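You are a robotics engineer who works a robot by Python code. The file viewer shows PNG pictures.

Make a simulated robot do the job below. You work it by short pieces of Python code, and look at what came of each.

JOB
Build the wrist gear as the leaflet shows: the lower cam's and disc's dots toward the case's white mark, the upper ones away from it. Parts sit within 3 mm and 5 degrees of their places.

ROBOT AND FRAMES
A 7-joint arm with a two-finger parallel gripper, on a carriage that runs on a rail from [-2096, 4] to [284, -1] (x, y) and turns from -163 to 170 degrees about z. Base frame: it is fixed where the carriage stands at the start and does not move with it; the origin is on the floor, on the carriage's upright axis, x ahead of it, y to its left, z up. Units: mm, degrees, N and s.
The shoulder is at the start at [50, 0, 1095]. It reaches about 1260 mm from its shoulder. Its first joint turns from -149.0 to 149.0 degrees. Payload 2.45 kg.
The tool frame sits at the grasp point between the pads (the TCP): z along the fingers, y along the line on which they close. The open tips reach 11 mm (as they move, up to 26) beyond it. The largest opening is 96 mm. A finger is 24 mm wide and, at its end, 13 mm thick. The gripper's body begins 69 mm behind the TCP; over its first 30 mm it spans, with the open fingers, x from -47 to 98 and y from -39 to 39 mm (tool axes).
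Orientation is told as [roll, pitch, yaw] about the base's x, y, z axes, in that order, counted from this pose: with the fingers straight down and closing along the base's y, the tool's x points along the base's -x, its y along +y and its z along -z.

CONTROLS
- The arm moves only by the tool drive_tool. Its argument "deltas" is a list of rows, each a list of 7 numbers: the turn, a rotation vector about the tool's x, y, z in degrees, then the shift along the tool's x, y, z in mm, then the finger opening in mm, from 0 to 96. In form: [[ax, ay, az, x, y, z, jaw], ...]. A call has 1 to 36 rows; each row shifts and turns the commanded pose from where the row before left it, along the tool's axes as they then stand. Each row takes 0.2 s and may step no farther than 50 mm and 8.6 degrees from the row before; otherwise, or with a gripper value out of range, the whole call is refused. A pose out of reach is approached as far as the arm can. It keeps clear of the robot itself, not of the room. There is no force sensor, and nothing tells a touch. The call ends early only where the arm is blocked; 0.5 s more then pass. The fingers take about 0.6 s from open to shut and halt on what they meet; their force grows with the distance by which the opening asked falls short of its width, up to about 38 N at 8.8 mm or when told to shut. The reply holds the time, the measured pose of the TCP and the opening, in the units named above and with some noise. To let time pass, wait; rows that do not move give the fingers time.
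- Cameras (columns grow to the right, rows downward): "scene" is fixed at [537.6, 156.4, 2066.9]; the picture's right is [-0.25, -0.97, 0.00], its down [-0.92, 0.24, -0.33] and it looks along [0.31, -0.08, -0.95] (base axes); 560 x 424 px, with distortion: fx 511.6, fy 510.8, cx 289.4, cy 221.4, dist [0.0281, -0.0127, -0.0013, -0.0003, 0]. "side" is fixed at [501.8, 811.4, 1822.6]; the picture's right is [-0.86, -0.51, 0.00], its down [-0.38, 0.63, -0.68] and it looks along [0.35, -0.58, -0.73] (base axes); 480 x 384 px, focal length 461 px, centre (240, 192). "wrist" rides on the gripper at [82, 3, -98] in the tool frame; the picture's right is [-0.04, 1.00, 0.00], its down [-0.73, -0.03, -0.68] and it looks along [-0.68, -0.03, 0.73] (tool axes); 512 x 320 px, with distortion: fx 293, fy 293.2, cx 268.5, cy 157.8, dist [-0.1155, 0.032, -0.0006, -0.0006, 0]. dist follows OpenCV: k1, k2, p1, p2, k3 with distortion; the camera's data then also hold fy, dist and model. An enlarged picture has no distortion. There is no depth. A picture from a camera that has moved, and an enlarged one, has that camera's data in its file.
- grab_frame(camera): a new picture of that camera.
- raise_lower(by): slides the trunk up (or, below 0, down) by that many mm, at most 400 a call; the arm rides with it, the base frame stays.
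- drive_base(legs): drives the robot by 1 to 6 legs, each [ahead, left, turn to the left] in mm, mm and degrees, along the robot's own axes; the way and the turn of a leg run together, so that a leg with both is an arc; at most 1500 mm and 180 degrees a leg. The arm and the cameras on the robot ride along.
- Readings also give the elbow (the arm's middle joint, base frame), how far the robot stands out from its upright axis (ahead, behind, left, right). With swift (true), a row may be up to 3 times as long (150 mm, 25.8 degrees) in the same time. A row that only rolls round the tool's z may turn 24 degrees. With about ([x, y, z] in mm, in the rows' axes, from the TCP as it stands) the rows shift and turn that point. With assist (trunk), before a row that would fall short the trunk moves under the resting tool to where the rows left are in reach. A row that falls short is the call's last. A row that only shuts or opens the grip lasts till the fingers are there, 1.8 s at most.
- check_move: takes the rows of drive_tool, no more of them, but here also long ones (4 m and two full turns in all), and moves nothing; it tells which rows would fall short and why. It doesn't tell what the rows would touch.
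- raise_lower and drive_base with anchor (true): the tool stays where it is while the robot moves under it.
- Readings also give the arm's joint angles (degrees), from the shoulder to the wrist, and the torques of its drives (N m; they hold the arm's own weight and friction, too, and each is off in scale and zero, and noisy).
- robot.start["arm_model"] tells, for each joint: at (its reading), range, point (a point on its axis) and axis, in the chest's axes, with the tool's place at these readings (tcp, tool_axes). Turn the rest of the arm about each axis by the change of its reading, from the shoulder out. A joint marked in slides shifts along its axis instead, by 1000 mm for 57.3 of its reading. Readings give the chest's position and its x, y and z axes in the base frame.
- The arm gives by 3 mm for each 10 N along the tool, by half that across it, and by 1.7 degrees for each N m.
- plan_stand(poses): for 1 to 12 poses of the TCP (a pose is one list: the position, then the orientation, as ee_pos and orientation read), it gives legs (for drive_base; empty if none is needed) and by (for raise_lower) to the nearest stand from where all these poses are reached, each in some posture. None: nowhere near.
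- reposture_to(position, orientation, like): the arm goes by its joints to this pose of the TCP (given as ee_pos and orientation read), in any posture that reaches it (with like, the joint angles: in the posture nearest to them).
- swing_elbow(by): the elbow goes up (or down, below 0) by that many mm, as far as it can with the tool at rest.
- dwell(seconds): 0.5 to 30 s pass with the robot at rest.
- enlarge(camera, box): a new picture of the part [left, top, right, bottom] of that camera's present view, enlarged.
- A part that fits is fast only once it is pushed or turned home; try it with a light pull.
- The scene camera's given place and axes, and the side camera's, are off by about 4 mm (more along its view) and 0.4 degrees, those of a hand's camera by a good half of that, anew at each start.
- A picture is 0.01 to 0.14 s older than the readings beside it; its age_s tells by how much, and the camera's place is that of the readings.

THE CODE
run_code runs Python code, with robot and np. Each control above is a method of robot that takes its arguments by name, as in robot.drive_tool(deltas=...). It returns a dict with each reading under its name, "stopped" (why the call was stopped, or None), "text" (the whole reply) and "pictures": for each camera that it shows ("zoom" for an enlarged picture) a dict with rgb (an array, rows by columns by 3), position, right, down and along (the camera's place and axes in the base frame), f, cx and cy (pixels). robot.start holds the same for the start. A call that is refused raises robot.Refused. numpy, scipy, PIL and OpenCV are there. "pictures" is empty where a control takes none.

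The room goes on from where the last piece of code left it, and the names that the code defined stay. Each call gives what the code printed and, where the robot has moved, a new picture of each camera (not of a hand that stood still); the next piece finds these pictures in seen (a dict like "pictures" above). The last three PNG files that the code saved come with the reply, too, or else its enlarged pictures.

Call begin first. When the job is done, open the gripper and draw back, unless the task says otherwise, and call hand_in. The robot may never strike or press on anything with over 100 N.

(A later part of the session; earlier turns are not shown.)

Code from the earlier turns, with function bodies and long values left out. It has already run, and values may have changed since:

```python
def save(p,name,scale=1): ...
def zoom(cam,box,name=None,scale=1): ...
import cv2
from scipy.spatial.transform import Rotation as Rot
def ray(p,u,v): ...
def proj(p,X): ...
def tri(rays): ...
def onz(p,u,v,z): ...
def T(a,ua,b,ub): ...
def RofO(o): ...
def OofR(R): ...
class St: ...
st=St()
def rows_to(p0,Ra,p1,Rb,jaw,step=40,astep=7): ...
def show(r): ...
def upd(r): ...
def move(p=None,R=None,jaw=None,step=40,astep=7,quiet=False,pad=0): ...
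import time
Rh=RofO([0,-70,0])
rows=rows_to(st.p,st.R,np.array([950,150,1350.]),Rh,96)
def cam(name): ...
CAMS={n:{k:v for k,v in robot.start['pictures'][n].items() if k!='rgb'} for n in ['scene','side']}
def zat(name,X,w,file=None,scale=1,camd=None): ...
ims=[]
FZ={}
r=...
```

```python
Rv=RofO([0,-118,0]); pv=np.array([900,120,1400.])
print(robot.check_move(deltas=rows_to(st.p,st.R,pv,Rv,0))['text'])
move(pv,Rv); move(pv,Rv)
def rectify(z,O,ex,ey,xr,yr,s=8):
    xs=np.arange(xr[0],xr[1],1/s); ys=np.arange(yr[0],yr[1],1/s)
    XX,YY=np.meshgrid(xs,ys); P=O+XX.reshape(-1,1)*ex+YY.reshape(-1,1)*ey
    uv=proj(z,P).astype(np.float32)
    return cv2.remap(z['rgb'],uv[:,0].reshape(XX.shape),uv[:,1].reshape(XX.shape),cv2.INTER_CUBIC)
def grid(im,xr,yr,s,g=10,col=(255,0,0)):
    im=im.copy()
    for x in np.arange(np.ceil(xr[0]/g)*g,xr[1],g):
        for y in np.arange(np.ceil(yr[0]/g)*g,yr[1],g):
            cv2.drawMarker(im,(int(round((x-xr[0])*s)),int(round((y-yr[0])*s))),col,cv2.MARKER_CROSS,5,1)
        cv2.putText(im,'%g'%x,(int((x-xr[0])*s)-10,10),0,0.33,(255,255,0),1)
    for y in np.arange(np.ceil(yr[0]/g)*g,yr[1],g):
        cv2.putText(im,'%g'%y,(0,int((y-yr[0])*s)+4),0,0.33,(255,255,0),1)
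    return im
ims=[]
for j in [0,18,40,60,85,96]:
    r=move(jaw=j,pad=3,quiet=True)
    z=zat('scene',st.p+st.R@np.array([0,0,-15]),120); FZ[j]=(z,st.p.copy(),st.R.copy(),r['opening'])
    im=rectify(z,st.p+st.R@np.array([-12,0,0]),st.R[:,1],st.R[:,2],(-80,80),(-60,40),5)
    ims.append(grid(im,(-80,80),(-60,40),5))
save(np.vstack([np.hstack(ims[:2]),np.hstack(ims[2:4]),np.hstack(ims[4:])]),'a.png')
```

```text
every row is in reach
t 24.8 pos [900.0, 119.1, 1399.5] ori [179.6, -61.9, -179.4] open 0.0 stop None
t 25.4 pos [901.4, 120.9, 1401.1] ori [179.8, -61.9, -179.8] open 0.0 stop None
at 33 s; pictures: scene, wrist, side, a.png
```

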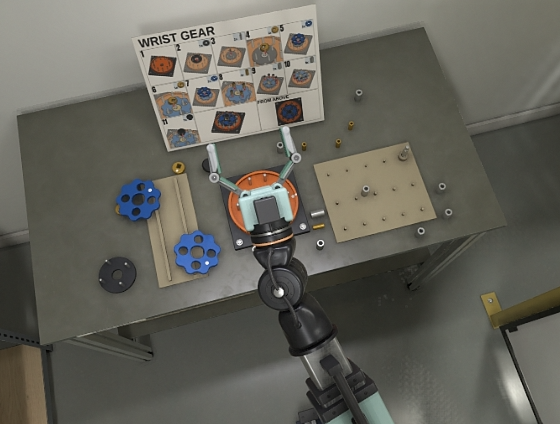

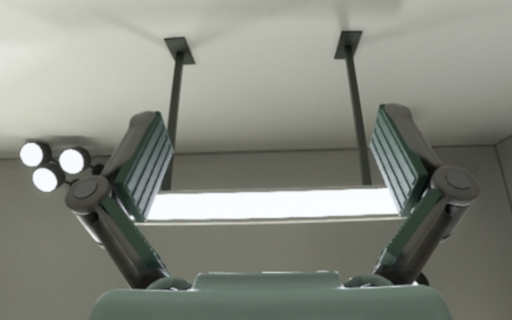

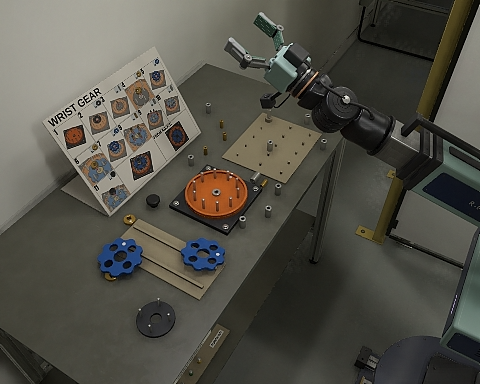

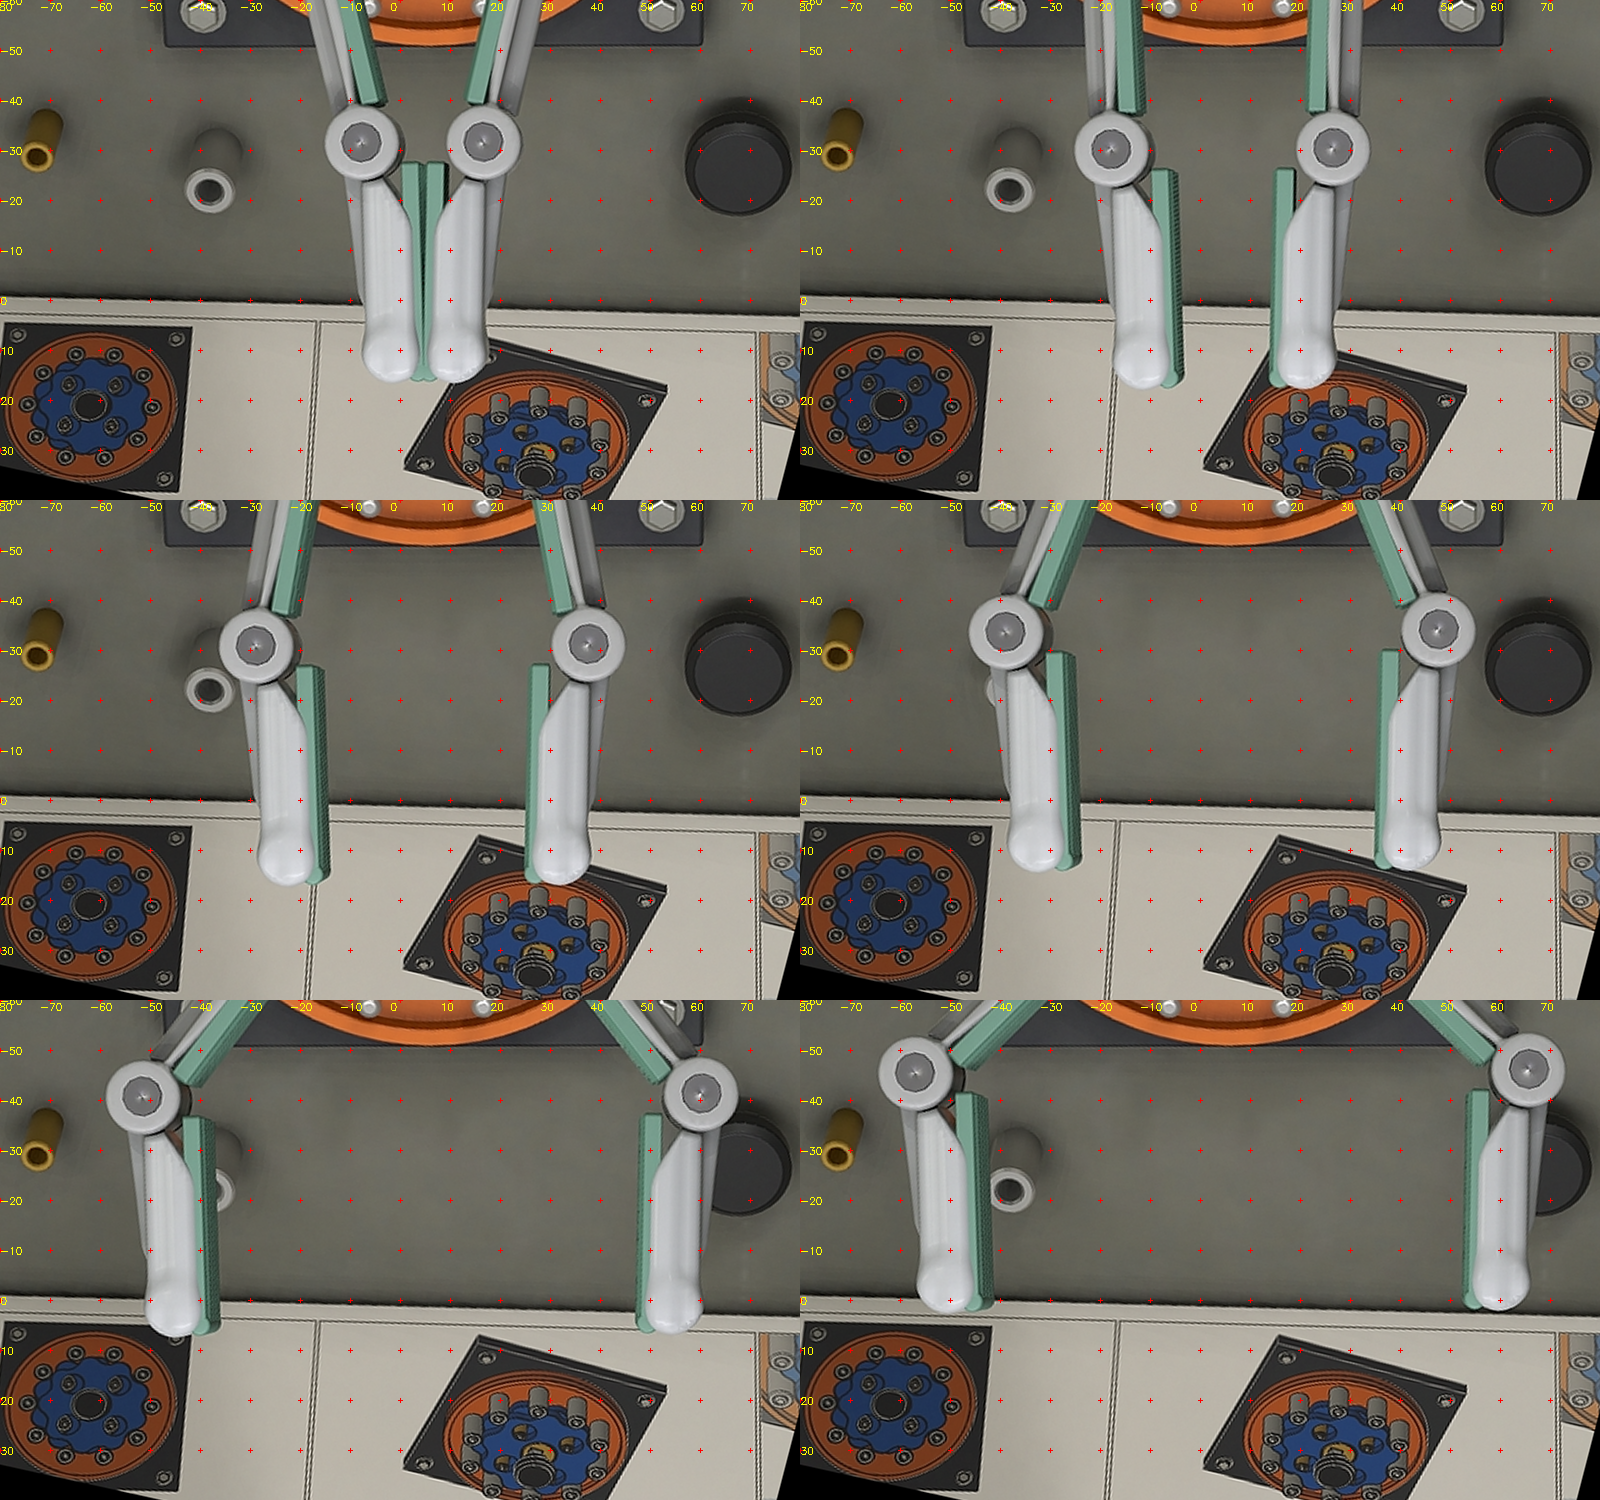

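```python
def tipz(j): return 26.1-51.7+np.sqrt(51.7**2-(j/2-11.5)**2)
Rw=Rv@Rot.from_euler('z',90,degrees=True).as_matrix()
print(st.last["joints allow a turn about the tool's z of"], st.last['joint angles'])
r=move(pv,Rw,jaw=40)
z=zat('scene',st.p+st.R@np.array([0,0,-5]),94)
s=np.sign((np.array(z['position'])-st.p)@st.R[:,1])
im=rectify(z,st.p+st.R@np.array([0,s*26,0]),st.R[:,0],st.R[:,2],(-50,50),(-60,40),9)
save(grid(im,(-50,50),(-60,40),9),'a.png')
zat('side',st.p+st.R@np.array([0,0,-20]),90,'b.png',2)
zoom('wrist',[60,90,230,240],'c.png',2)
```

```text
[70.0, -280.0] [-14.9, 113.5, 0.1, 2.6, -111.7, -13.9, 104.8]
t 35.7 pos [899.2, 120.6, 1401.3] ori [118.4, -15.4, -98.6] open 39.4 stop None
at 36 s; pictures: scene, wrist, side, a.png, b.png, c.png
```

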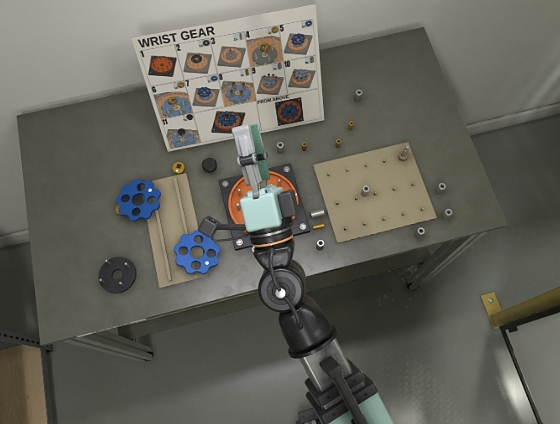

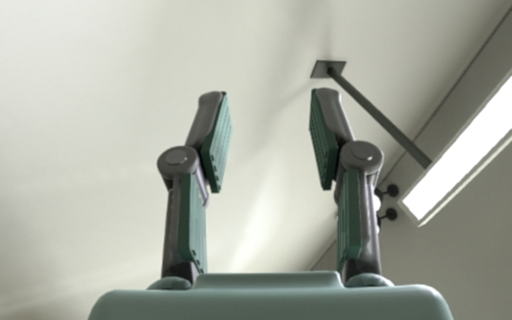

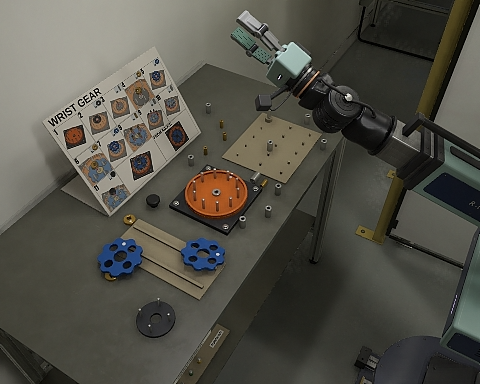

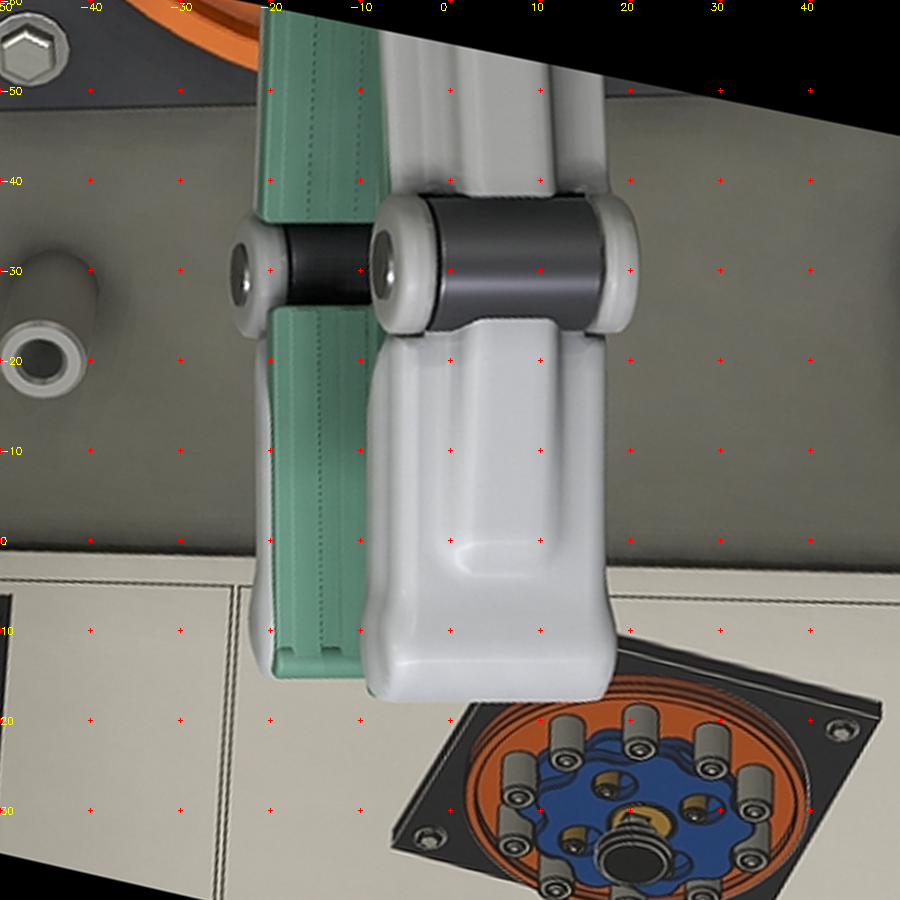

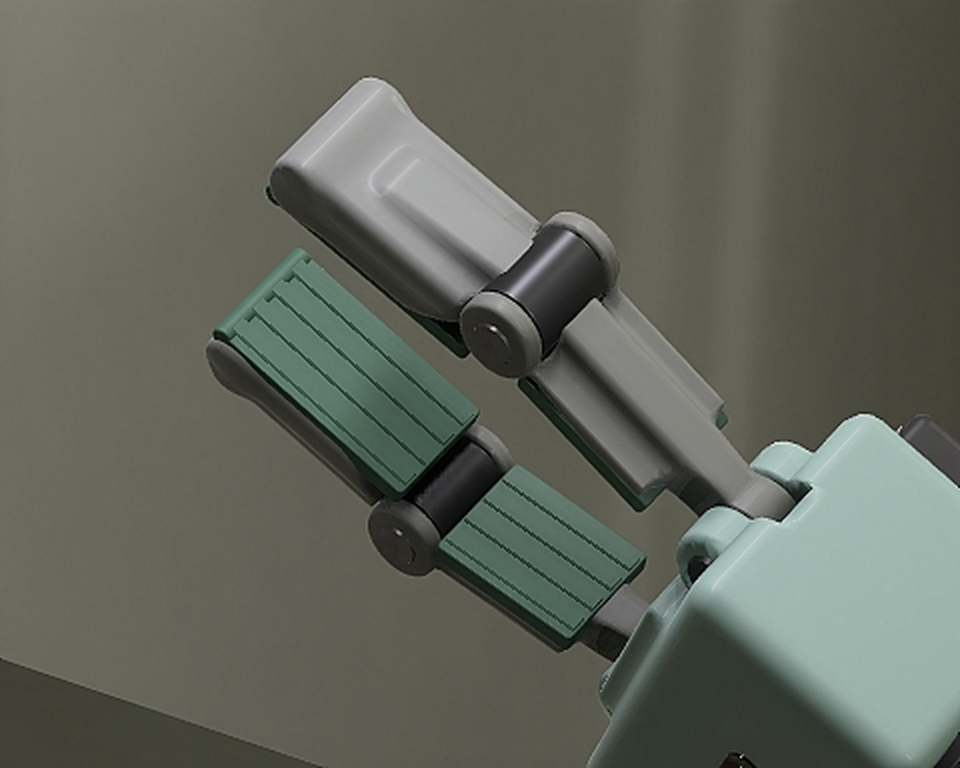

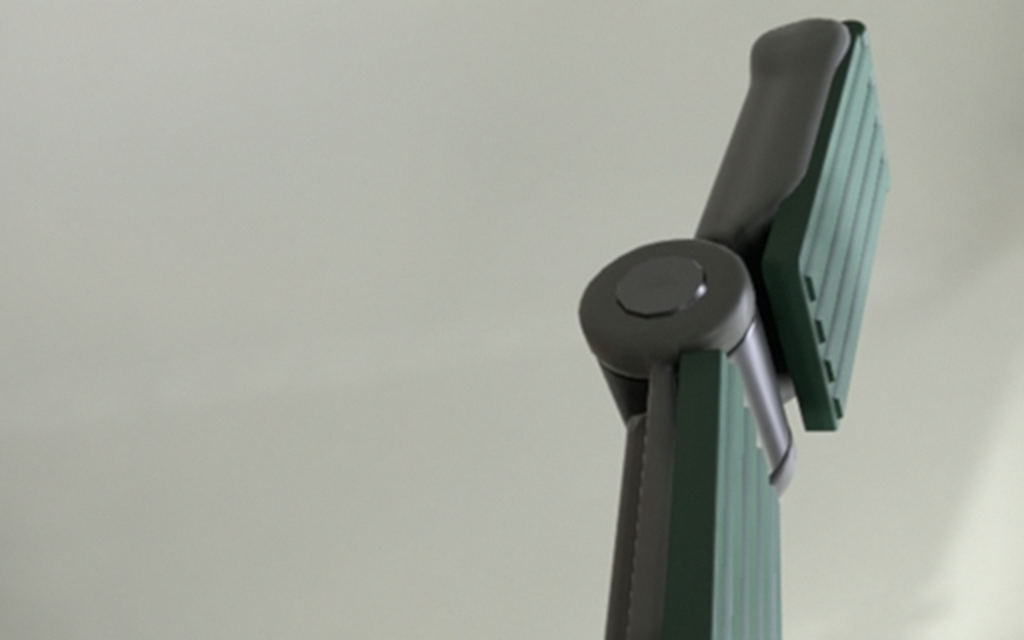

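```python
print(st.last['text'])
r=robot.reposture_to(position=[880,106,1200],orientation=[0,0,0],like=[-10,113,5,8,0,-113,10]); upd(r); print(r['text'])
```

```text
time_s: 35.7
ee_pos: [899.2, 120.6, 1401.3]
orientation: [118.4, -15.4, -98.6]
opening: 39.4
joint angles: [-15.2, 114.0, 0.2, 2.6, -106.9, -14.5, 172.8]
joint torques: [2.27, 14.92, 18.51, 16.39, -0.41, 0.1, -0.17]
elbow: [616.8, 99.0, 1262.1]
out of reach, approached as far as the arm can: row 11 (row 11: joint 7 at its end (1 is at the shoulder); short by 2.0 mm and 4.0 degrees)
joints allow a turn about the tool's z of: [0.0, -340.0]
trunk travel left (down, up): [-600.0, 110.0]
robot x, y, heading: [208.6, -1.4, -0.2]
stands out: [729.0, 2515.0, 300.0, 218.0]
chest position: [209.2, 0.2, 1095.6]
chest axes: [[1.0, 0.0, 0.0], [0.0, 1.0, 0.0], [0.0, 0.0, 1.0]]
Traceback (most recent call last):
  File "code12", line 3, in <module>
    r=robot.reposture_to(position=[880,106,1200],orientation=[0,0,0],like=[-10,113,5,8,0,-113,10]); upd(r); print(r['text'])
Refused: it found no way there; nothing moved
at 36 s; pictures: scene, wrist, side
```

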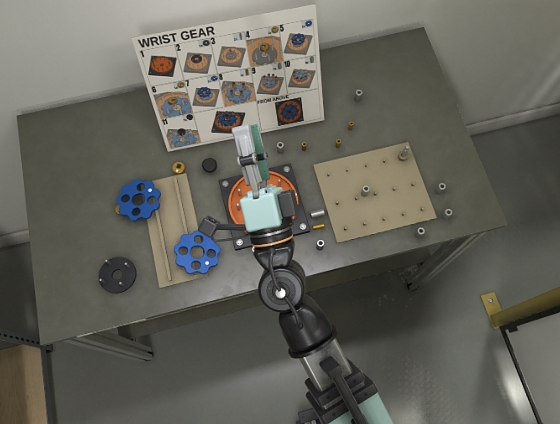

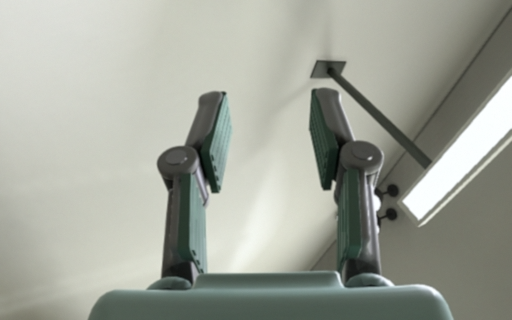

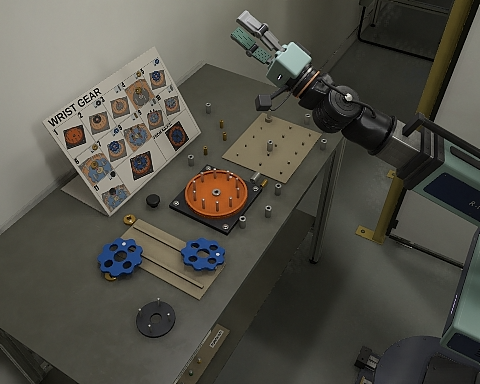

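```python
class Short(Exception): pass
def move(p=None,R=None,jaw=None,step=40,astep=7,quiet=False,pad=0,strict=True):
    p=st.p if p is None else np.array(p,float); R=st.R if R is None else R
    if jaw is not None: st.jaw=float(jaw)
    rows=rows_to(st.p,st.R,p,R,st.jaw,step,astep)+[[0,0,0,0,0,0,st.jaw]]*pad
    for i in range(0,len(rows),36):
        r=robot.drive_tool(deltas=rows[i:i+36]); upd(r)
        if r['stopped'] or 'out of reach' in r['text']:
            print('STOPPED',r['text'])
            if strict: raise Short()
            break
    if not quiet: show(r)
    return r
move(pv,Rv); move([950,150,1350.],RofO([0,-60,0])); r=move([900,106,1200],RofO([0,0,0]),jaw=96); print(r['joint angles'])
```

```text
t 38.4 pos [900.0, 119.3, 1399.7] ori [179.8, -62.1, -179.6] open 39.4 stop None
t 40.8 pos [949.9, 150.0, 1350.3] ori [0.3, -60.2, -0.3] open 39.4 stop None
t 43.2 pos [899.6, 107.6, 1203.2] ori [-0.1, -1.4, -0.1] open 96.3 stop None
[-9.6, 116.6, 6.5, 8.5, -0.3, -115.3, 9.6]
at 43 s; pictures: scene, wrist, side
```

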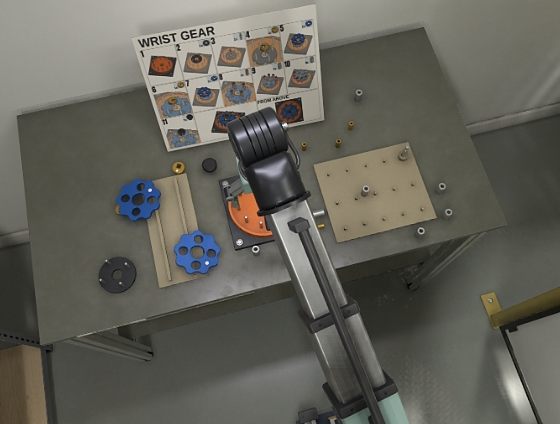

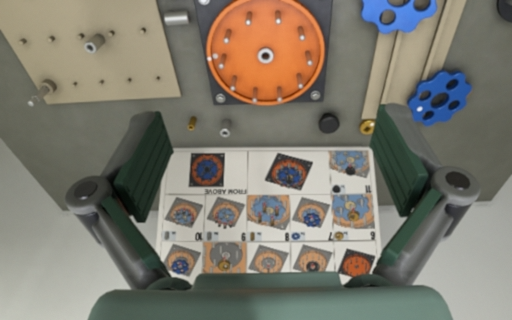

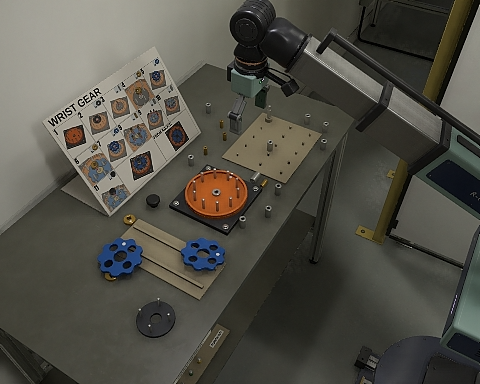

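```python
r=move([930,106,1050],RofO([0,0,0])); r=move([930,106,1050],RofO([0,0,0]))
w=cam('wrist')
Rc=np.stack([w['right'],w['down'],w['along']],1)
print(st.R.T@(w['position']-st.p)); np.set_printoptions(precision=4); print(st.R.T@Rc); np.set_printoptions(precision=2)
WI={k:w[k] for k in ['f','fy','cx','cy','dist']}
u_,s_,vt_=np.linalg.svd(st.R.T@Rc); Rtc0=u_@vt_; ptc0=st.R.T@(w['position']-st.p)
def wcam_nom():
    Rc=st.R@Rtc0
    return dict(position=st.p+st.R@ptc0,right=Rc[:,0],down=Rc[:,1],along=Rc[:,2],**WI)
LM={'rim':np.array([996.2,23.6,899]),'floor':np.array([996,31.3,891.5]),'cam':np.array([1142,296.9,880]),'dA':np.array([1099.2,369.8,894]),'dB':np.array([884.5,271.4,886.5]),'boss':np.array([996,106,899.])}
ims=[]
for k in ['rim','boss','cam','dA']:
    z=zat('wrist',LM[k],86); im=z['rgb'].copy(); u,v=proj(z,LM[k])[0]; cv2.circle(im,(int(u),int(v)),3,(255,0,0),1); ims.append(im)
    print({k:v for k,v in z.items() if k!='rgb'})
save(np.vstack([np.hstack(ims[:2]),np.hstack(ims[2:])]),'a.png',1.3)
```

```text
t 44.6 pos [932.9, 104.8, 1048.8] ori [0.1, -0.1, 0.0] open 96.3 stop None
t 45.4 pos [928.7, 107.0, 1048.8] ori [0.1, -0.1, 0.0] open 96.3 stop None
[ 83.63   3.87 -98.54]
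[[-0.0419 -0.7317 -0.6803]
 [ 0.9991 -0.0306 -0.0287]
 [ 0.0001 -0.681   0.7323]]
{'position': array([ 844.9,  110.7, 1147.2]), 'right': array([0.04, 1.  , 0.  ]), 'down': array([ 0.73, -0.03,  0.68]), 'along': array([ 0.68, -0.03, -0.73]), 'f': 1674.4, 'cx': 734.1, 'cy': 490.0, 'age_s': 0.021}
{'position': array([ 844.9,  110.7, 1147.2]), 'right': array([0.04, 1.  , 0.  ]), 'down': array([ 0.73, -0.03,  0.68]), 'along': array([ 0.68, -0.03, -0.73]), 'f': 1708.4, 'cx': 248.9, 'cy': 514.6, 'age_s': 0.021}
{'position': array([ 844.9,  110.7, 1147.2]), 'right': array([0.04, 1.  , 0.  ]), 'down': array([ 0.73, -0.03,  0.68]), 'along': array([ 0.68, -0.03, -0.73]), 'f': 1592.1, 'cx': -554.0, 'cy': 40.4, 'age_s': 0.021}
{'position': array([ 844.9,  110.7, 1147.2]), 'right': array([0.04, 1.  , 0.  ]), 'down': array([ 0.73, -0.03,  0.68]), 'along': array([ 0.68, -0.03, -0.73]), 'f': 1496.1, 'cx': -832.2, 'cy': 138.8, 'age_s': 0.021}
at 45 s; pictures: scene, wrist, side, a.png
```

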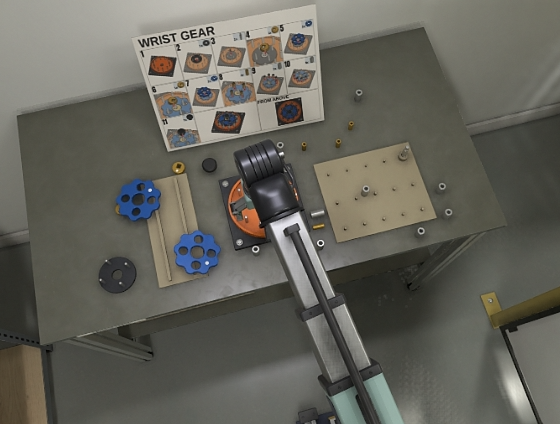

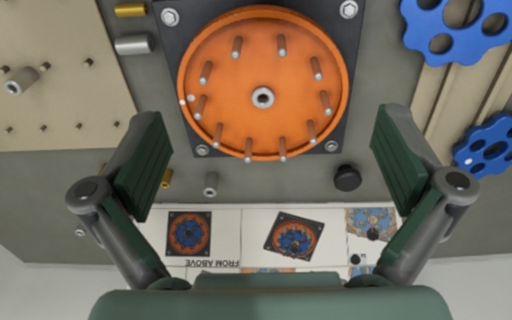

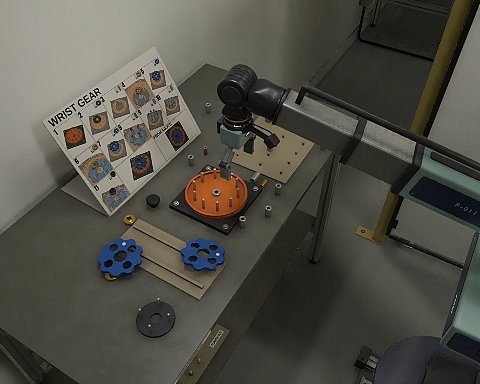

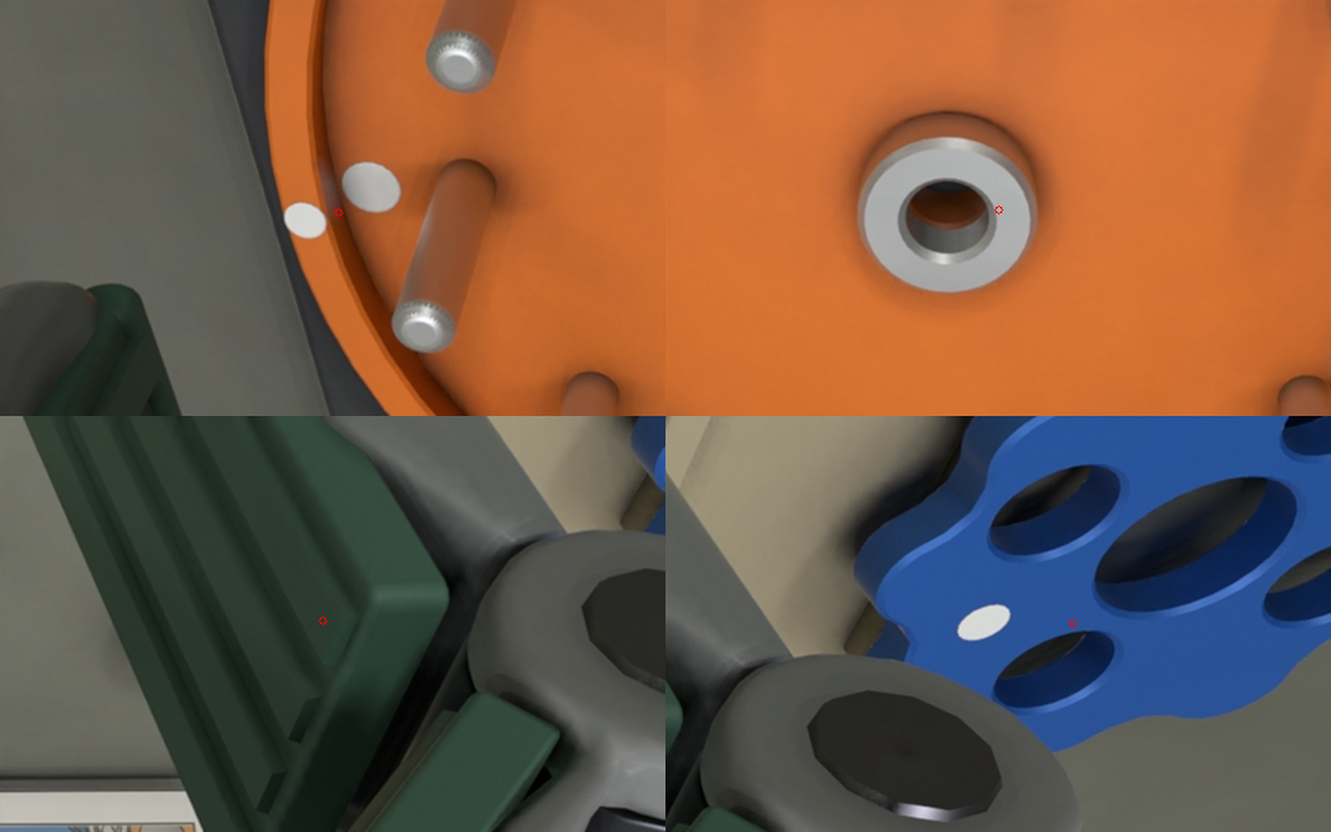

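```python
def blob(z,uv,rad=90,amin=150,dbg=False):
    im=z['rgb'].astype(np.float32); mn=im.min(2); mx=im.max(2)
    m=((mn>120)&((mx-mn)<45)).astype(np.uint8)
    n,lab,stt,cen=cv2.connectedComponentsWithStats(m)
    best=None
    for i in range(1,n):
        if stt[i,4]<amin: continue
        x,y,w_,h_=stt[i,:4]
        if x==0 or y==0 or x+w_>=im.shape[1] or y+h_>=im.shape[0]: continue
        d=np.hypot(*(cen[i]-uv))
        if d>rad: continue
        cs,_=cv2.findContours((lab==i).astype(np.uint8),cv2.RETR_EXTERNAL,cv2.CHAIN_APPROX_NONE)
        if len(cs[0])<12: continue
        e=cv2.fitEllipse(cs[0]); fill=stt[i,4]/(np.pi*(e[1][0]+1)*(e[1][1]+1)/4)
        if abs(fill-1)>0.05: continue
        if best is None or d<best[0]: best=(d,cen[i],stt[i,4],e)
    return best
LM['rim']=onz(zat('wrist',LM['rim'],86),305/1.3,220/1.3,899)
def rel(rows):
    r=robot.drive_tool(deltas=[[float(x) for x in row] for row in rows]); upd(r); return r
box=[140,72,226,125.75]
for i,d in enumerate([(0,0,0),(10,0,0),(-10,0,0),(0,10,0),(0,-10,0),(0,0,-10),(0,0,10),(1,0,0),(1,0,0),(-1,0,0),(-1,0,0),(0,1,0),(0,1,0),(0,-1,0),(0,-1,0)]):
    if np.abs(d).max()==10: 
        rel([[0,0,0,*d,96]]); r=rel([[0,0,0,*(-np.array(d)),96]])
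    else: r=rel([[0,0,0,*d,96]])
    z=zoom('wrist',box); b=blob(z,proj(z,LM['rim'])[0],40)
    print(d,r['ee_pos'],r['orientation'],z['position'],b[1],r['chest position'],r['joint angles'])
```

```text
(0, 0, 0) [928.5, 107.0, 1048.9] [0.1, -0.1, 0.0] [ 844.8  110.7 1147.2] [256.39 184.11] [209.2, 0.2, 1095.6] [-9.1, 104.2, 5.9, 7.8, 0.1, -104.0, 9.2]
(10, 0, 0) [929.7, 107.0, 1050.1] [0.1, -0.1, 0.0] [ 846.2  109.3 1148.4] [260.42 181.77] [209.2, 0.2, 1095.6] [-9.0, 104.2, 5.9, 7.9, 0.1, -104.0, 9.1]
(-10, 0, 0) [928.5, 108.0, 1050.1] [0.1, -0.2, 0.0] [ 845.8  111.2 1147.2] [252.99 183.42] [209.2, 0.2, 1095.6] [-9.1, 104.2, 5.9, 7.8, 0.1, -103.9, 9.3]
(0, 10, 0) [928.7, 107.3, 1050.7] [0.1, -0.1, 0.0] [ 845.3  110.7 1147.4] [255.3  186.74] [209.2, 0.2, 1095.6] [-9.1, 104.2, 5.9, 7.8, 0.1, -104.0, 9.2]
(0, -10, 0) [928.0, 108.3, 1050.1] [0.1, -0.1, 0.0] [ 846.2  111.2 1148.8] [258.32 186.71] [209.2, 0.2, 1095.6] [-9.1, 104.2, 5.9, 7.8, 0.0, -104.0, 9.2]
(0, 0, -10) [929.7, 106.8, 1051.0] [0.1, -0.1, 0.0] [ 845.8  110.7 1148.3] [255.89 182.31] [209.3, 0.3, 1095.6] [-9.1, 104.2, 5.9, 7.8, 0.1, -104.0, 9.2]
(0, 0, 10) [928.7, 107.5, 1050.4] [0.1, -0.2, 0.0] [ 845.7  110.7 1148.3] [255.95 182.53] [209.2, 0.3, 1095.6] [-9.1, 104.2, 5.9, 7.8, 0.1, -104.0, 9.2]
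(1, 0, 0) [927.5, 107.4, 1050.0] [0.1, -0.1, 0.0] [ 844.6  110.3 1148.8] [256.84 186.11] [209.2, 0.3, 1095.6] [-9.1, 104.3, 5.9, 7.8, 0.1, -104.0, 9.2]
(1, 0, 0) [927.5, 107.9, 1050.0] [0.1, -0.1, 0.0] [ 845.3  112.3 1149.3] [256.73 191.44] [209.2, 0.3, 1095.6] [-9.1, 104.3, 5.9, 7.8, 0.1, -104.1, 9.3]
(-1, 0, 0) [927.3, 107.6, 1049.8] [0.1, -0.1, 0.0] [ 844.7  110.5 1148.4] [256.51 187.64] [209.3, 0.2, 1095.6] [-9.1, 104.3, 5.9, 7.8, 0.1, -104.0, 9.3]
(-1, 0, 0) [928.9, 107.5, 1050.4] [0.1, -0.1, 0.0] [ 846.6  111.5 1149.8] [256.93 183.04] [209.3, 0.2, 1095.6] [-9.1, 104.3, 5.9, 7.8, 0.1, -104.0, 9.2]
(0, 1, 0) [929.3, 108.7, 1051.8] [0.1, -0.1, 0.0] [ 846.   111.6 1148.2] [251.57 181.16] [209.2, 0.3, 1095.6] [-9.2, 104.2, 5.9, 7.8, 0.1, -104.0, 9.3]
(0, 1, 0) [928.7, 109.9, 1050.8] [0.1, -0.1, 0.0] [ 844.5  112.6 1148.8] [245.93 185.11] [209.2, 0.3, 1095.6] [-9.3, 104.3, 5.9, 7.8, 0.1, -104.0, 9.4]
(0, -1, 0) [928.2, 108.8, 1050.3] [0.1, -0.1, 0.0] [ 844.4  111.7 1149.3] [249.92 185.87] [209.2, 0.2, 1095.6] [-9.2, 104.3, 5.9, 7.8, 0.1, -104.0, 9.3]
(0, -1, 0) [928.6, 107.3, 1049.8] [0.1, -0.1, 0.0] [ 846.5  111.1 1149. ] [256.71 182.48] [209.3, 0.2, 1095.6] [-9.1, 104.3, 5.9, 7.8, 0.1, -104.0, 9.2]
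at 58 s; pictures: scene, wrist, side, 111_zoom.png, 113_zoom.png, 115_zoom.png
```

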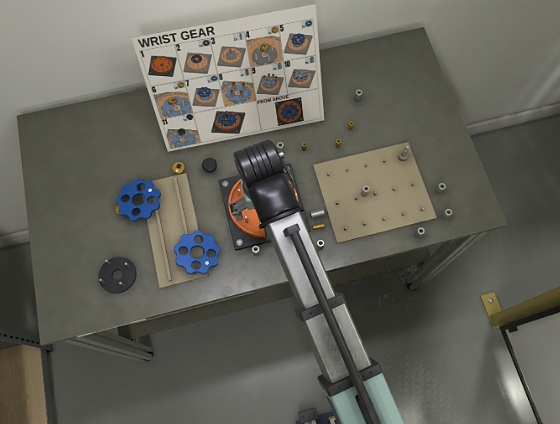

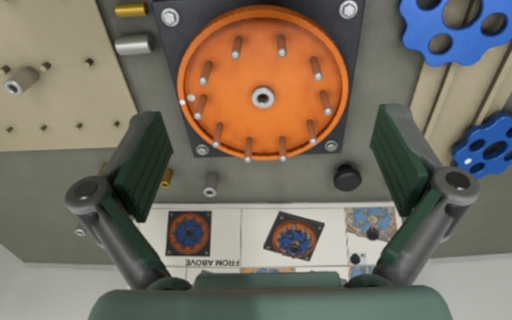

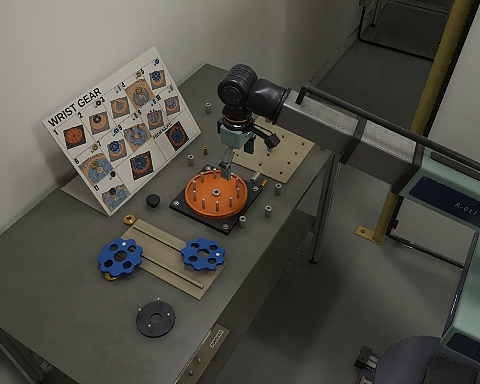

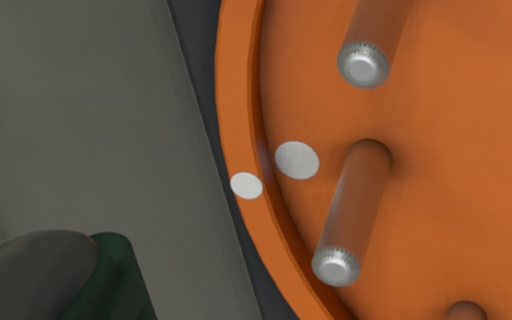

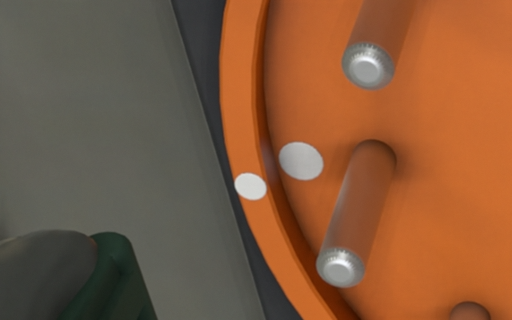

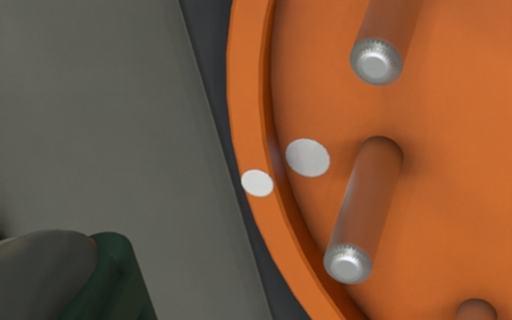

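```python
r=robot.raise_lower(by=100,anchor=True); print(r['text'])
def rv(w): return Rot.from_rotvec(w,degrees=True).as_matrix()
def lv(R): return Rot.from_matrix(R).as_rotvec(degrees=True)
def resync(r):
    st.last=r; st.p=np.array(r['ee_pos'],float); st.R=RofO(r['orientation']); st.hist=[[st.p.copy(),st.R.copy(),st.p.copy(),st.R.copy()]]
    st.mp=st.p.copy(); st.mR=st.R.copy()
def fuse():
    H=st.hist[-60:]; c=st.p.copy(); A=[];b=[]
    for cp,cR,mp,mR in H:
        d=cp-c; S=np.array([[0,d[2],-d[1]],[-d[2],0,d[0]],[d[1],-d[0],0]])*np.pi/180
        A.append(np.hstack([np.eye(3),S])/0.8); b.append((mp-cp)/0.8)
        A.append(np.hstack([np.zeros((3,3)),np.eye(3)])/0.15); b.append(lv(mR@cR.T)/0.15)
    x=np.linalg.lstsq(np.vstack(A),np.hstack(b),rcond=None)[0]; E=rv(x[3:])
    for h in st.hist: h[0]=c+E@(h[0]-c)+x[:3]; h[1]=E@h[1]
    st.p=c+x[:3]; st.R=E@st.R
def rel(rows,learn=True,strict=True,**kw):
    rows=[[float(x) for x in row] for row in rows]
    r=robot.drive_tool(deltas=rows,**kw); st.last=r
    for row in rows:
        st.p=st.p+st.R@np.array(row[3:6]); st.R=st.R@rv(row[:3]); st.jaw=row[6]
    st.mp=np.array(r['ee_pos'],float); st.mR=RofO(r['orientation'])
    if r['stopped'] or 'out of reach' in r['text']:
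        print('STOPPED',r['text']); resync(r)
        if strict: raise Short()
        return r
    if learn:
        e=np.linalg.norm(st.mp-st.p); a=np.linalg.norm(lv(st.mR@st.R.T))
        if e>3.5 or a>0.9: print('note: off by',st.mp-st.p,lv(st.mR@st.R.T))
        else: st.hist.append([st.p.copy(),st.R.copy(),st.mp.copy(),st.mR.copy()]); fuse()
    return r
def show(r=None):
    r=r or st.last
    print('t',r['time_s'],'cmd',st.p,OofR(st.R),'err',st.mp-st.p,lv(st.mR@st.R.T),'open',r['opening'])
def move(p=None,R=None,jaw=None,step=40,astep=7,quiet=False,pad=0,learn=True):
    p=st.p if p is None else np.array(p,float); R=st.R if R is None else R
    j=st.jaw if jaw is None else float(jaw)
    rows=rows_to(st.p,st.R,p,R,j,step,astep)+[[0,0,0,0,0,0,j]]*pad
    for i in range(0,len(rows),36): r=rel(rows[i:i+36],learn=learn)
    if not quiet: show(r)
    return r
resync(r)
HE={'p':np.array([82.9,3.3,-98.3]),'R':Rtc0.copy()}
def wcam(p=None,R=None):
    p=st.p if p is None else p; R=st.R if R is None else R
    Rc=R@HE['R']; return dict(position=p+R@HE['p'],right=Rc[:,0],down=Rc[:,1],along=Rc[:,2],**WI)
wcam_nom=wcam
SZ={'scene':(560,424),'side':(480,384),'wrist':(512,320)}
class View: pass
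def snap(pts,name='wrist',zf=6,rad=12,base=True):
    """tiles covering balls of radius rad about pts"""
    v=View(); v.name=name; v.tiles=[]; v.h=st.hist[-1] if name=='wrist' else None
    v.p=st.p.copy(); v.R=st.R.copy(); v.mp=st.mp.copy(); v.mR=st.mR.copy(); v.open=st.last['opening']; v.joints=st.last['joint angles']
    c=wcam() if name=='wrist' else CAMS[name]; W,H=SZ[name]; w=W/zf; h=H/zf
    need=[]
    for X in np.atleast_2d(pts):
        d=(X-c['position'])@c['along']
        if d<20: continue
        u,vv=proj(c,X)[0]; rp=rad*c['f']/d
        if not(-rp<u<W+rp and -rp<vv<H+rp): continue
        need.append([max(0,u-rp),max(0,vv-rp),min(W,u+rp),min(H,vv+rp)])
    boxes=[]
    for n in need:
        if any(b[0]<=n[0]+.01 and b[1]<=n[1]+.01 and b[2]>=n[2]-.01 and b[3]>=n[3]-.01 for b in boxes): continue
        nx=int(max(1,np.ceil((n[2]-n[0]-w)/(w*.88)+1))); ny=int(max(1,np.ceil((n[3]-n[1]-h)/(h*.88)+1)))
        for cx in ([ (n[0]+n[2])/2] if nx==1 else np.linspace(n[0]+w/2,n[2]-w/2,nx)):
            for cy in ([(n[1]+n[3])/2] if ny==1 else np.linspace(n[1]+h/2,n[3]-h/2,ny)):
                l=float(np.clip(cx-w/2,0,W-w)); t=float(np.clip(cy-h/2,0,H-h)); boxes.append([l,t,l+w,t+h])
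    for b in boxes: v.tiles.append(zoom(name,b))
    if base: v.tiles.append(zoom(name,[1,1,W-1,H-1]) if False else cam(name))
    v.rep=v.tiles[-1]['position']
    return v
def vcam(v):
    if v.name!='wrist': c=CAMS[v.name]; return np.array(c['position']),np.stack([c['right'],c['down'],c['along']],1)
    return v.p+v.R@HE['p'], v.R@HE['R']
def norm_of(v,P,cp=None):
    o,Rc=cp or vcam(v); c=(np.atleast_2d(P)-o)@Rc; return c[:,:2]/c[:,2:]
def sample(v,xy):
    out=np.full((len(xy),3),np.nan,np.float32); best=np.full(len(xy),-1.)
    for t in v.tiles:
        x,y=xy[:,0],xy[:,1]
        if t.get('dist') is not None:
            k1,k2,p1,p2,k3=t['dist']; r2=x*x+y*y; s=1+k1*r2+k2*r2*r2+k3*r2**3
            x,y=x*s+2*p1*x*y+p2*(r2+2*x*x), y*s+p1*(r2+2*y*y)+2*p2*x*y
        u=t['cx']+t['f']*x; w=t['cy']+t.get('fy',t['f'])*y; H,W=t['rgb'].shape[:2]
        m=np.minimum(np.minimum(u,W-1-u),np.minimum(w,H-1-w)); sc=np.where(m>1,(t['f']>600)*1000+m,-2)
        k=sc>best
        if k.any():
            from scipy.ndimage import map_coordinates
            for ch in range(3): out[k,ch]=map_coordinates(t['rgb'][:,:,ch].astype(np.float32),[w[k],u[k]],order=1)
            best[k]=sc[k]
    return out
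def top(v,C,half,s=8,g=10,ex=(0,-1,0),ey=(-1,0,0),over=None):
    """rectified on plane through C; right=-y, down=-x as in the scene picture"""
    C=np.array(C,float); ex=np.array(ex,float); ey=np.array(ey,float); a=np.arange(-half,half,1/s); XX,YY=np.meshgrid(a,a)
    im=np.nan_to_num(sample(v,norm_of(v,C+XX.reshape(-1,1)*ex+YY.reshape(-1,1)*ey))).reshape(len(a),len(a),3).clip(0,255).astype(np.uint8)
    if g: im=grid(im,(-half,half),(-half,half),s,g)
    if over is not None:
        o,_=vcam(v); n=np.cross(ex,ey); P=np.atleast_2d(over); t=((C-o)@n)/((P-o)@n); Q=o+(P-o)*t[:,None]-C
        for q in Q: cv2.circle(im,(int(round((q@ex+half)*s)),int(round((q@ey+half)*s))),1,(0,255,0),-1)
    return im
def lookpose(X,yaw,pitch,dist,off=(0,0)):
    R=RofO([0,pitch,yaw]); Rc=R@HE['R']; d=np.array([off[0],off[1],1.]); d/=np.linalg.norm(d)
    return np.array(X)-Rc@d*dist-R@HE['p'],R
CC=np.array([996,100.,899]); 
def pinpos(i,z=925,Rp=62,c=None,a0=-90):
    c=CC if c is None else c; a=np.radians(a0+36*i); return np.array([c[0]+Rp*np.cos(a),c[1]+Rp*np.sin(a),z])
for yaw,pitch,dist in [(0,0,270),(45,10,250),(90,0,280),(90,30,240),(135,20,230),(170,35,240),(-45,10,250),(-90,0,280),(-90,30,240),(-135,20,250),(0,15,230)]:
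    p,R=lookpose(CC,yaw,pitch,dist,(0,-0.2)); print(yaw,pitch,p)
```

```text
time_s: 60.6
ee_pos: [928.3, 108.3, 1048.7]
orientation: [0.1, -0.1, 0.0]
opening: 96.3
joint angles: [-9.1, 95.8, 5.4, 7.3, 0.1, -95.6, 9.2]
joint torques: [1.88, 20.05, 4.6, 4.35, 0.0, 0.62, -0.29]
elbow: [829.4, 91.9, 1255.4]
trunk travel left (down, up): [-700.0, 10.0]
robot x, y, heading: [208.6, -1.4, -0.2]
stands out: [767.0, 2515.0, 300.0, 219.0]
chest position: [208.4, -0.2, 1198.2]
chest axes: [[1.0, 0.0, 0.0], [0.0, 1.0, 0.0], [0.0, 0.0, 1.0]]
0 0 [ 937.52  102.66 1030.65]
45 10 [ 975.07   82.21 1020.21]
90 0 [ 993.11   36.28 1039.16]
90 30 [ 994.    116.01 1012.27]
135 20 [ 996.08   97.4  1003.53]
170 35 [ 970.23  102.51 1010.44]
-45 10 [ 978.21  120.93 1020.21]
-90 0 [ 998.89  163.72 1039.16]
-90 30 [ 998.     83.99 1012.27]
-135 20 [1001.75  102.61 1023.12]
0 15 [ 985.    101.78 1002.97]
at 61 s; pictures: scene, wrist, side
```

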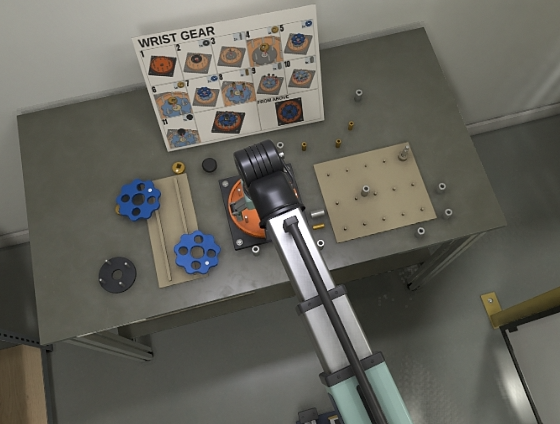

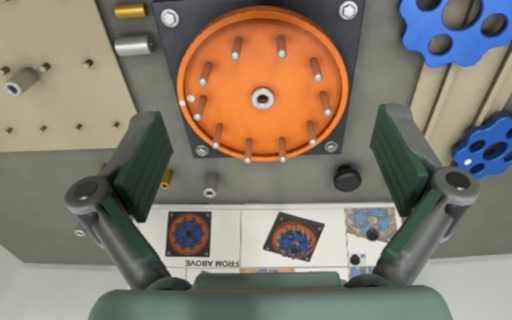

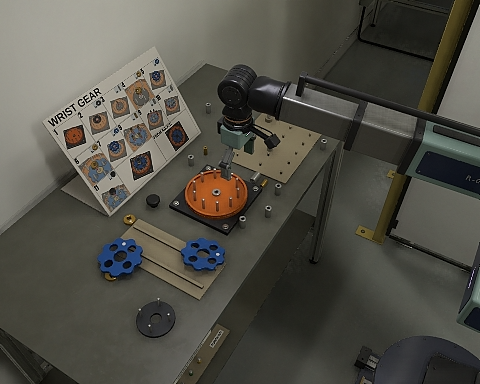

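```python
CV=[]; t0=time.time()
pts=[CC,np.array([996,21.,895])]+[pinpos(i) for i in range(10)]
for yaw,pitch,dist in [(0,0,270),(45,10,250),(90,0,280),(135,20,230),(170,35,240),(160,0,240),(90,30,240),(45,0,220),(0,15,230),(-45,10,250),(-90,0,280),(-135,20,250),(-150,0,230),(-90,30,240),(-60,0,220),(0,0,220)]:
    p,R=lookpose(CC,yaw,pitch,dist,(0,-0.2)); p[2]=max(p[2],990)
    move(p,R,pad=1); CV.append(snap(pts,rad=9 )); print(len(CV[-1].tiles),st.last['joint angles'],round(time.time()-t0))
save(np.vstack([np.hstack([top(v,CC,90,2.2,0) for v in CV[i:i+4]]) for i in range(0,16,4)]),'a.png')
```

```text
t 61.2 cmd [ 936.66  102.19 1031.57] [ 0.05  0.   -0.  ] err [-0.86 -0.49  0.93] [ 0.05 -0.    0.  ] open 96.3
13 [-8.5, 94.3, 5.6, 7.5, 0.1, -94.1, 8.6] 11
t 63.1 cmd [ 975.4    81.99 1020.44] [-0.04 10.1  45.  ] err [ 0.7  -0.39  0.46] [-0.18  0.1   0.01] open 96.3
13 [-8.4, 92.8, 7.5, 9.3, -6.2, -100.8, -37.4] 18
t 65.1 cmd [ 993.15   36.51 1039.34] [-0.    0.05 90.08] err [-0.15  0.49  0.36] [-0.15  0.    0.22] open 96.3
13 [-2.9, 94.6, 7.1, 8.9, -0.1, -94.6, -87.3] 26
t 67.3 cmd [ 996.41   97.2  1003.64] [  0.02  20.01 134.97] err [ 1.29 -0.7   0.46] [-0.05  0.06 -0.1 ] open 96.3
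12 [-12.4, 90.8, 6.1, 7.8, -17.1, -80.2, -121.3] 33
t 69.2 cmd [ 970.28  102.59 1010.25] [  0.02  35.   170.03] err [ 0.32  0.41 -0.95] [-0.07  0.01  0.12] open 96.3
12 [-11.9, 89.1, 3.3, 4.9, -14.7, -56.9, -153.8] 40
t 70.9 cmd [1035.57   83.7  1005.14] [  0.01  -0.03 160.03] err [0.43 1.   0.46] [-0.02  0.19  0.17] open 96.3
13 [-6.2, 91.8, 8.4, 10.0, 0.0, -92.0, -154.0] 50
t 73.6 cmd [ 993.96  116.06 1012.42] [-0.03 29.99 90.  ] err [-0.26  0.34  0.98] [ 0.09 -0.15  0.09] open 96.3
12 [-17.0, 90.2, 8.1, 9.6, -28.9, -98.4, -75.3] 57
t 75.8 cmd [972.02  78.37 990.03] [ 0.01 -0.01 45.02] err [-0.32  0.83  0.27] [ 0.12 -0.    0.18] open 96.3
13 [-6.3, 90.8, 6.7, 8.1, 0.1, -90.7, -38.8] 65
t 77.8 cmd [ 984.98  101.89 1002.94] [-0.01 14.99  0.04] err [-0.08  0.91 -0.24] [-0.09 -0.09  0.38] open 96.3
12 [-7.4, 91.0, 8.7, 10.1, 1.8, -105.8, 7.4] 71
t 79.9 cmd [ 978.15  120.86 1020.34] [  0.01  10.01 -44.98] err [-0.55 -0.66  1.26] [0.13 0.   0.17] open 96.3
12 [-7.2, 92.8, 7.7, 9.1, 8.1, -98.8, 52.8] 78
t 82.0 cmd [ 998.82  163.76 1039.01] [ -0.01  -0.02 -90.  ] err [-0.72  0.34 -1.41] [-0.18  0.09 -0.  ] open 96.3
12 [-12.5, 94.3, 7.9, 9.3, -0.1, -94.4, 102.5] 85
t 84.1 cmd [1001.82  102.71 1023.2 ] [   0.     19.99 -135.  ] err [0.78 1.19 1.  ] [-0.07  0.07 -0.  ] open 96.3
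12 [-4.2, 92.4, 6.1, 7.4, 13.1, -77.4, 138.0] 91
t 85.4 cmd [1029.41  117.17  996.62] [   0.01    0.01 -150.02] err [-0.01 -0.57  0.38] [-0.03 -0.13 -0.18] open 96.3
13 [-8.6, 91.1, 8.5, 9.8, -0.1, -91.0, 158.7] 99
t 88.2 cmd [ 997.94   84.01 1012.2 ] [  0.01  30.   -89.99] err [-0.94  0.19 -1.  ] [-0.   -0.16  0.09] open 96.3
12 [1.9, 90.1, 7.4, 8.6, 30.1, -90.9, 88.2] 107
t 90.2 cmd [981.15 128.8  989.99] [ -0.    -0.01 -59.99] err [-0.65  0.7  -0.19] [-0.08 -0.05  0.19] open 96.3
12 [-10.1, 90.7, 7.3, 8.4, -0.1, -90.7, 69.9] 115
t 92.6 cmd [963.63 101.5  990.05] [ 0.   -0.    0.01] err [-1.13 -0.9   0.85] [ 0.1  -0.1   0.09] open 96.3
13 [-8.1, 90.7, 6.7, 7.8, 0.1, -90.5, 8.1] 122
at 93 s; pictures: scene, wrist, side, a.png
```

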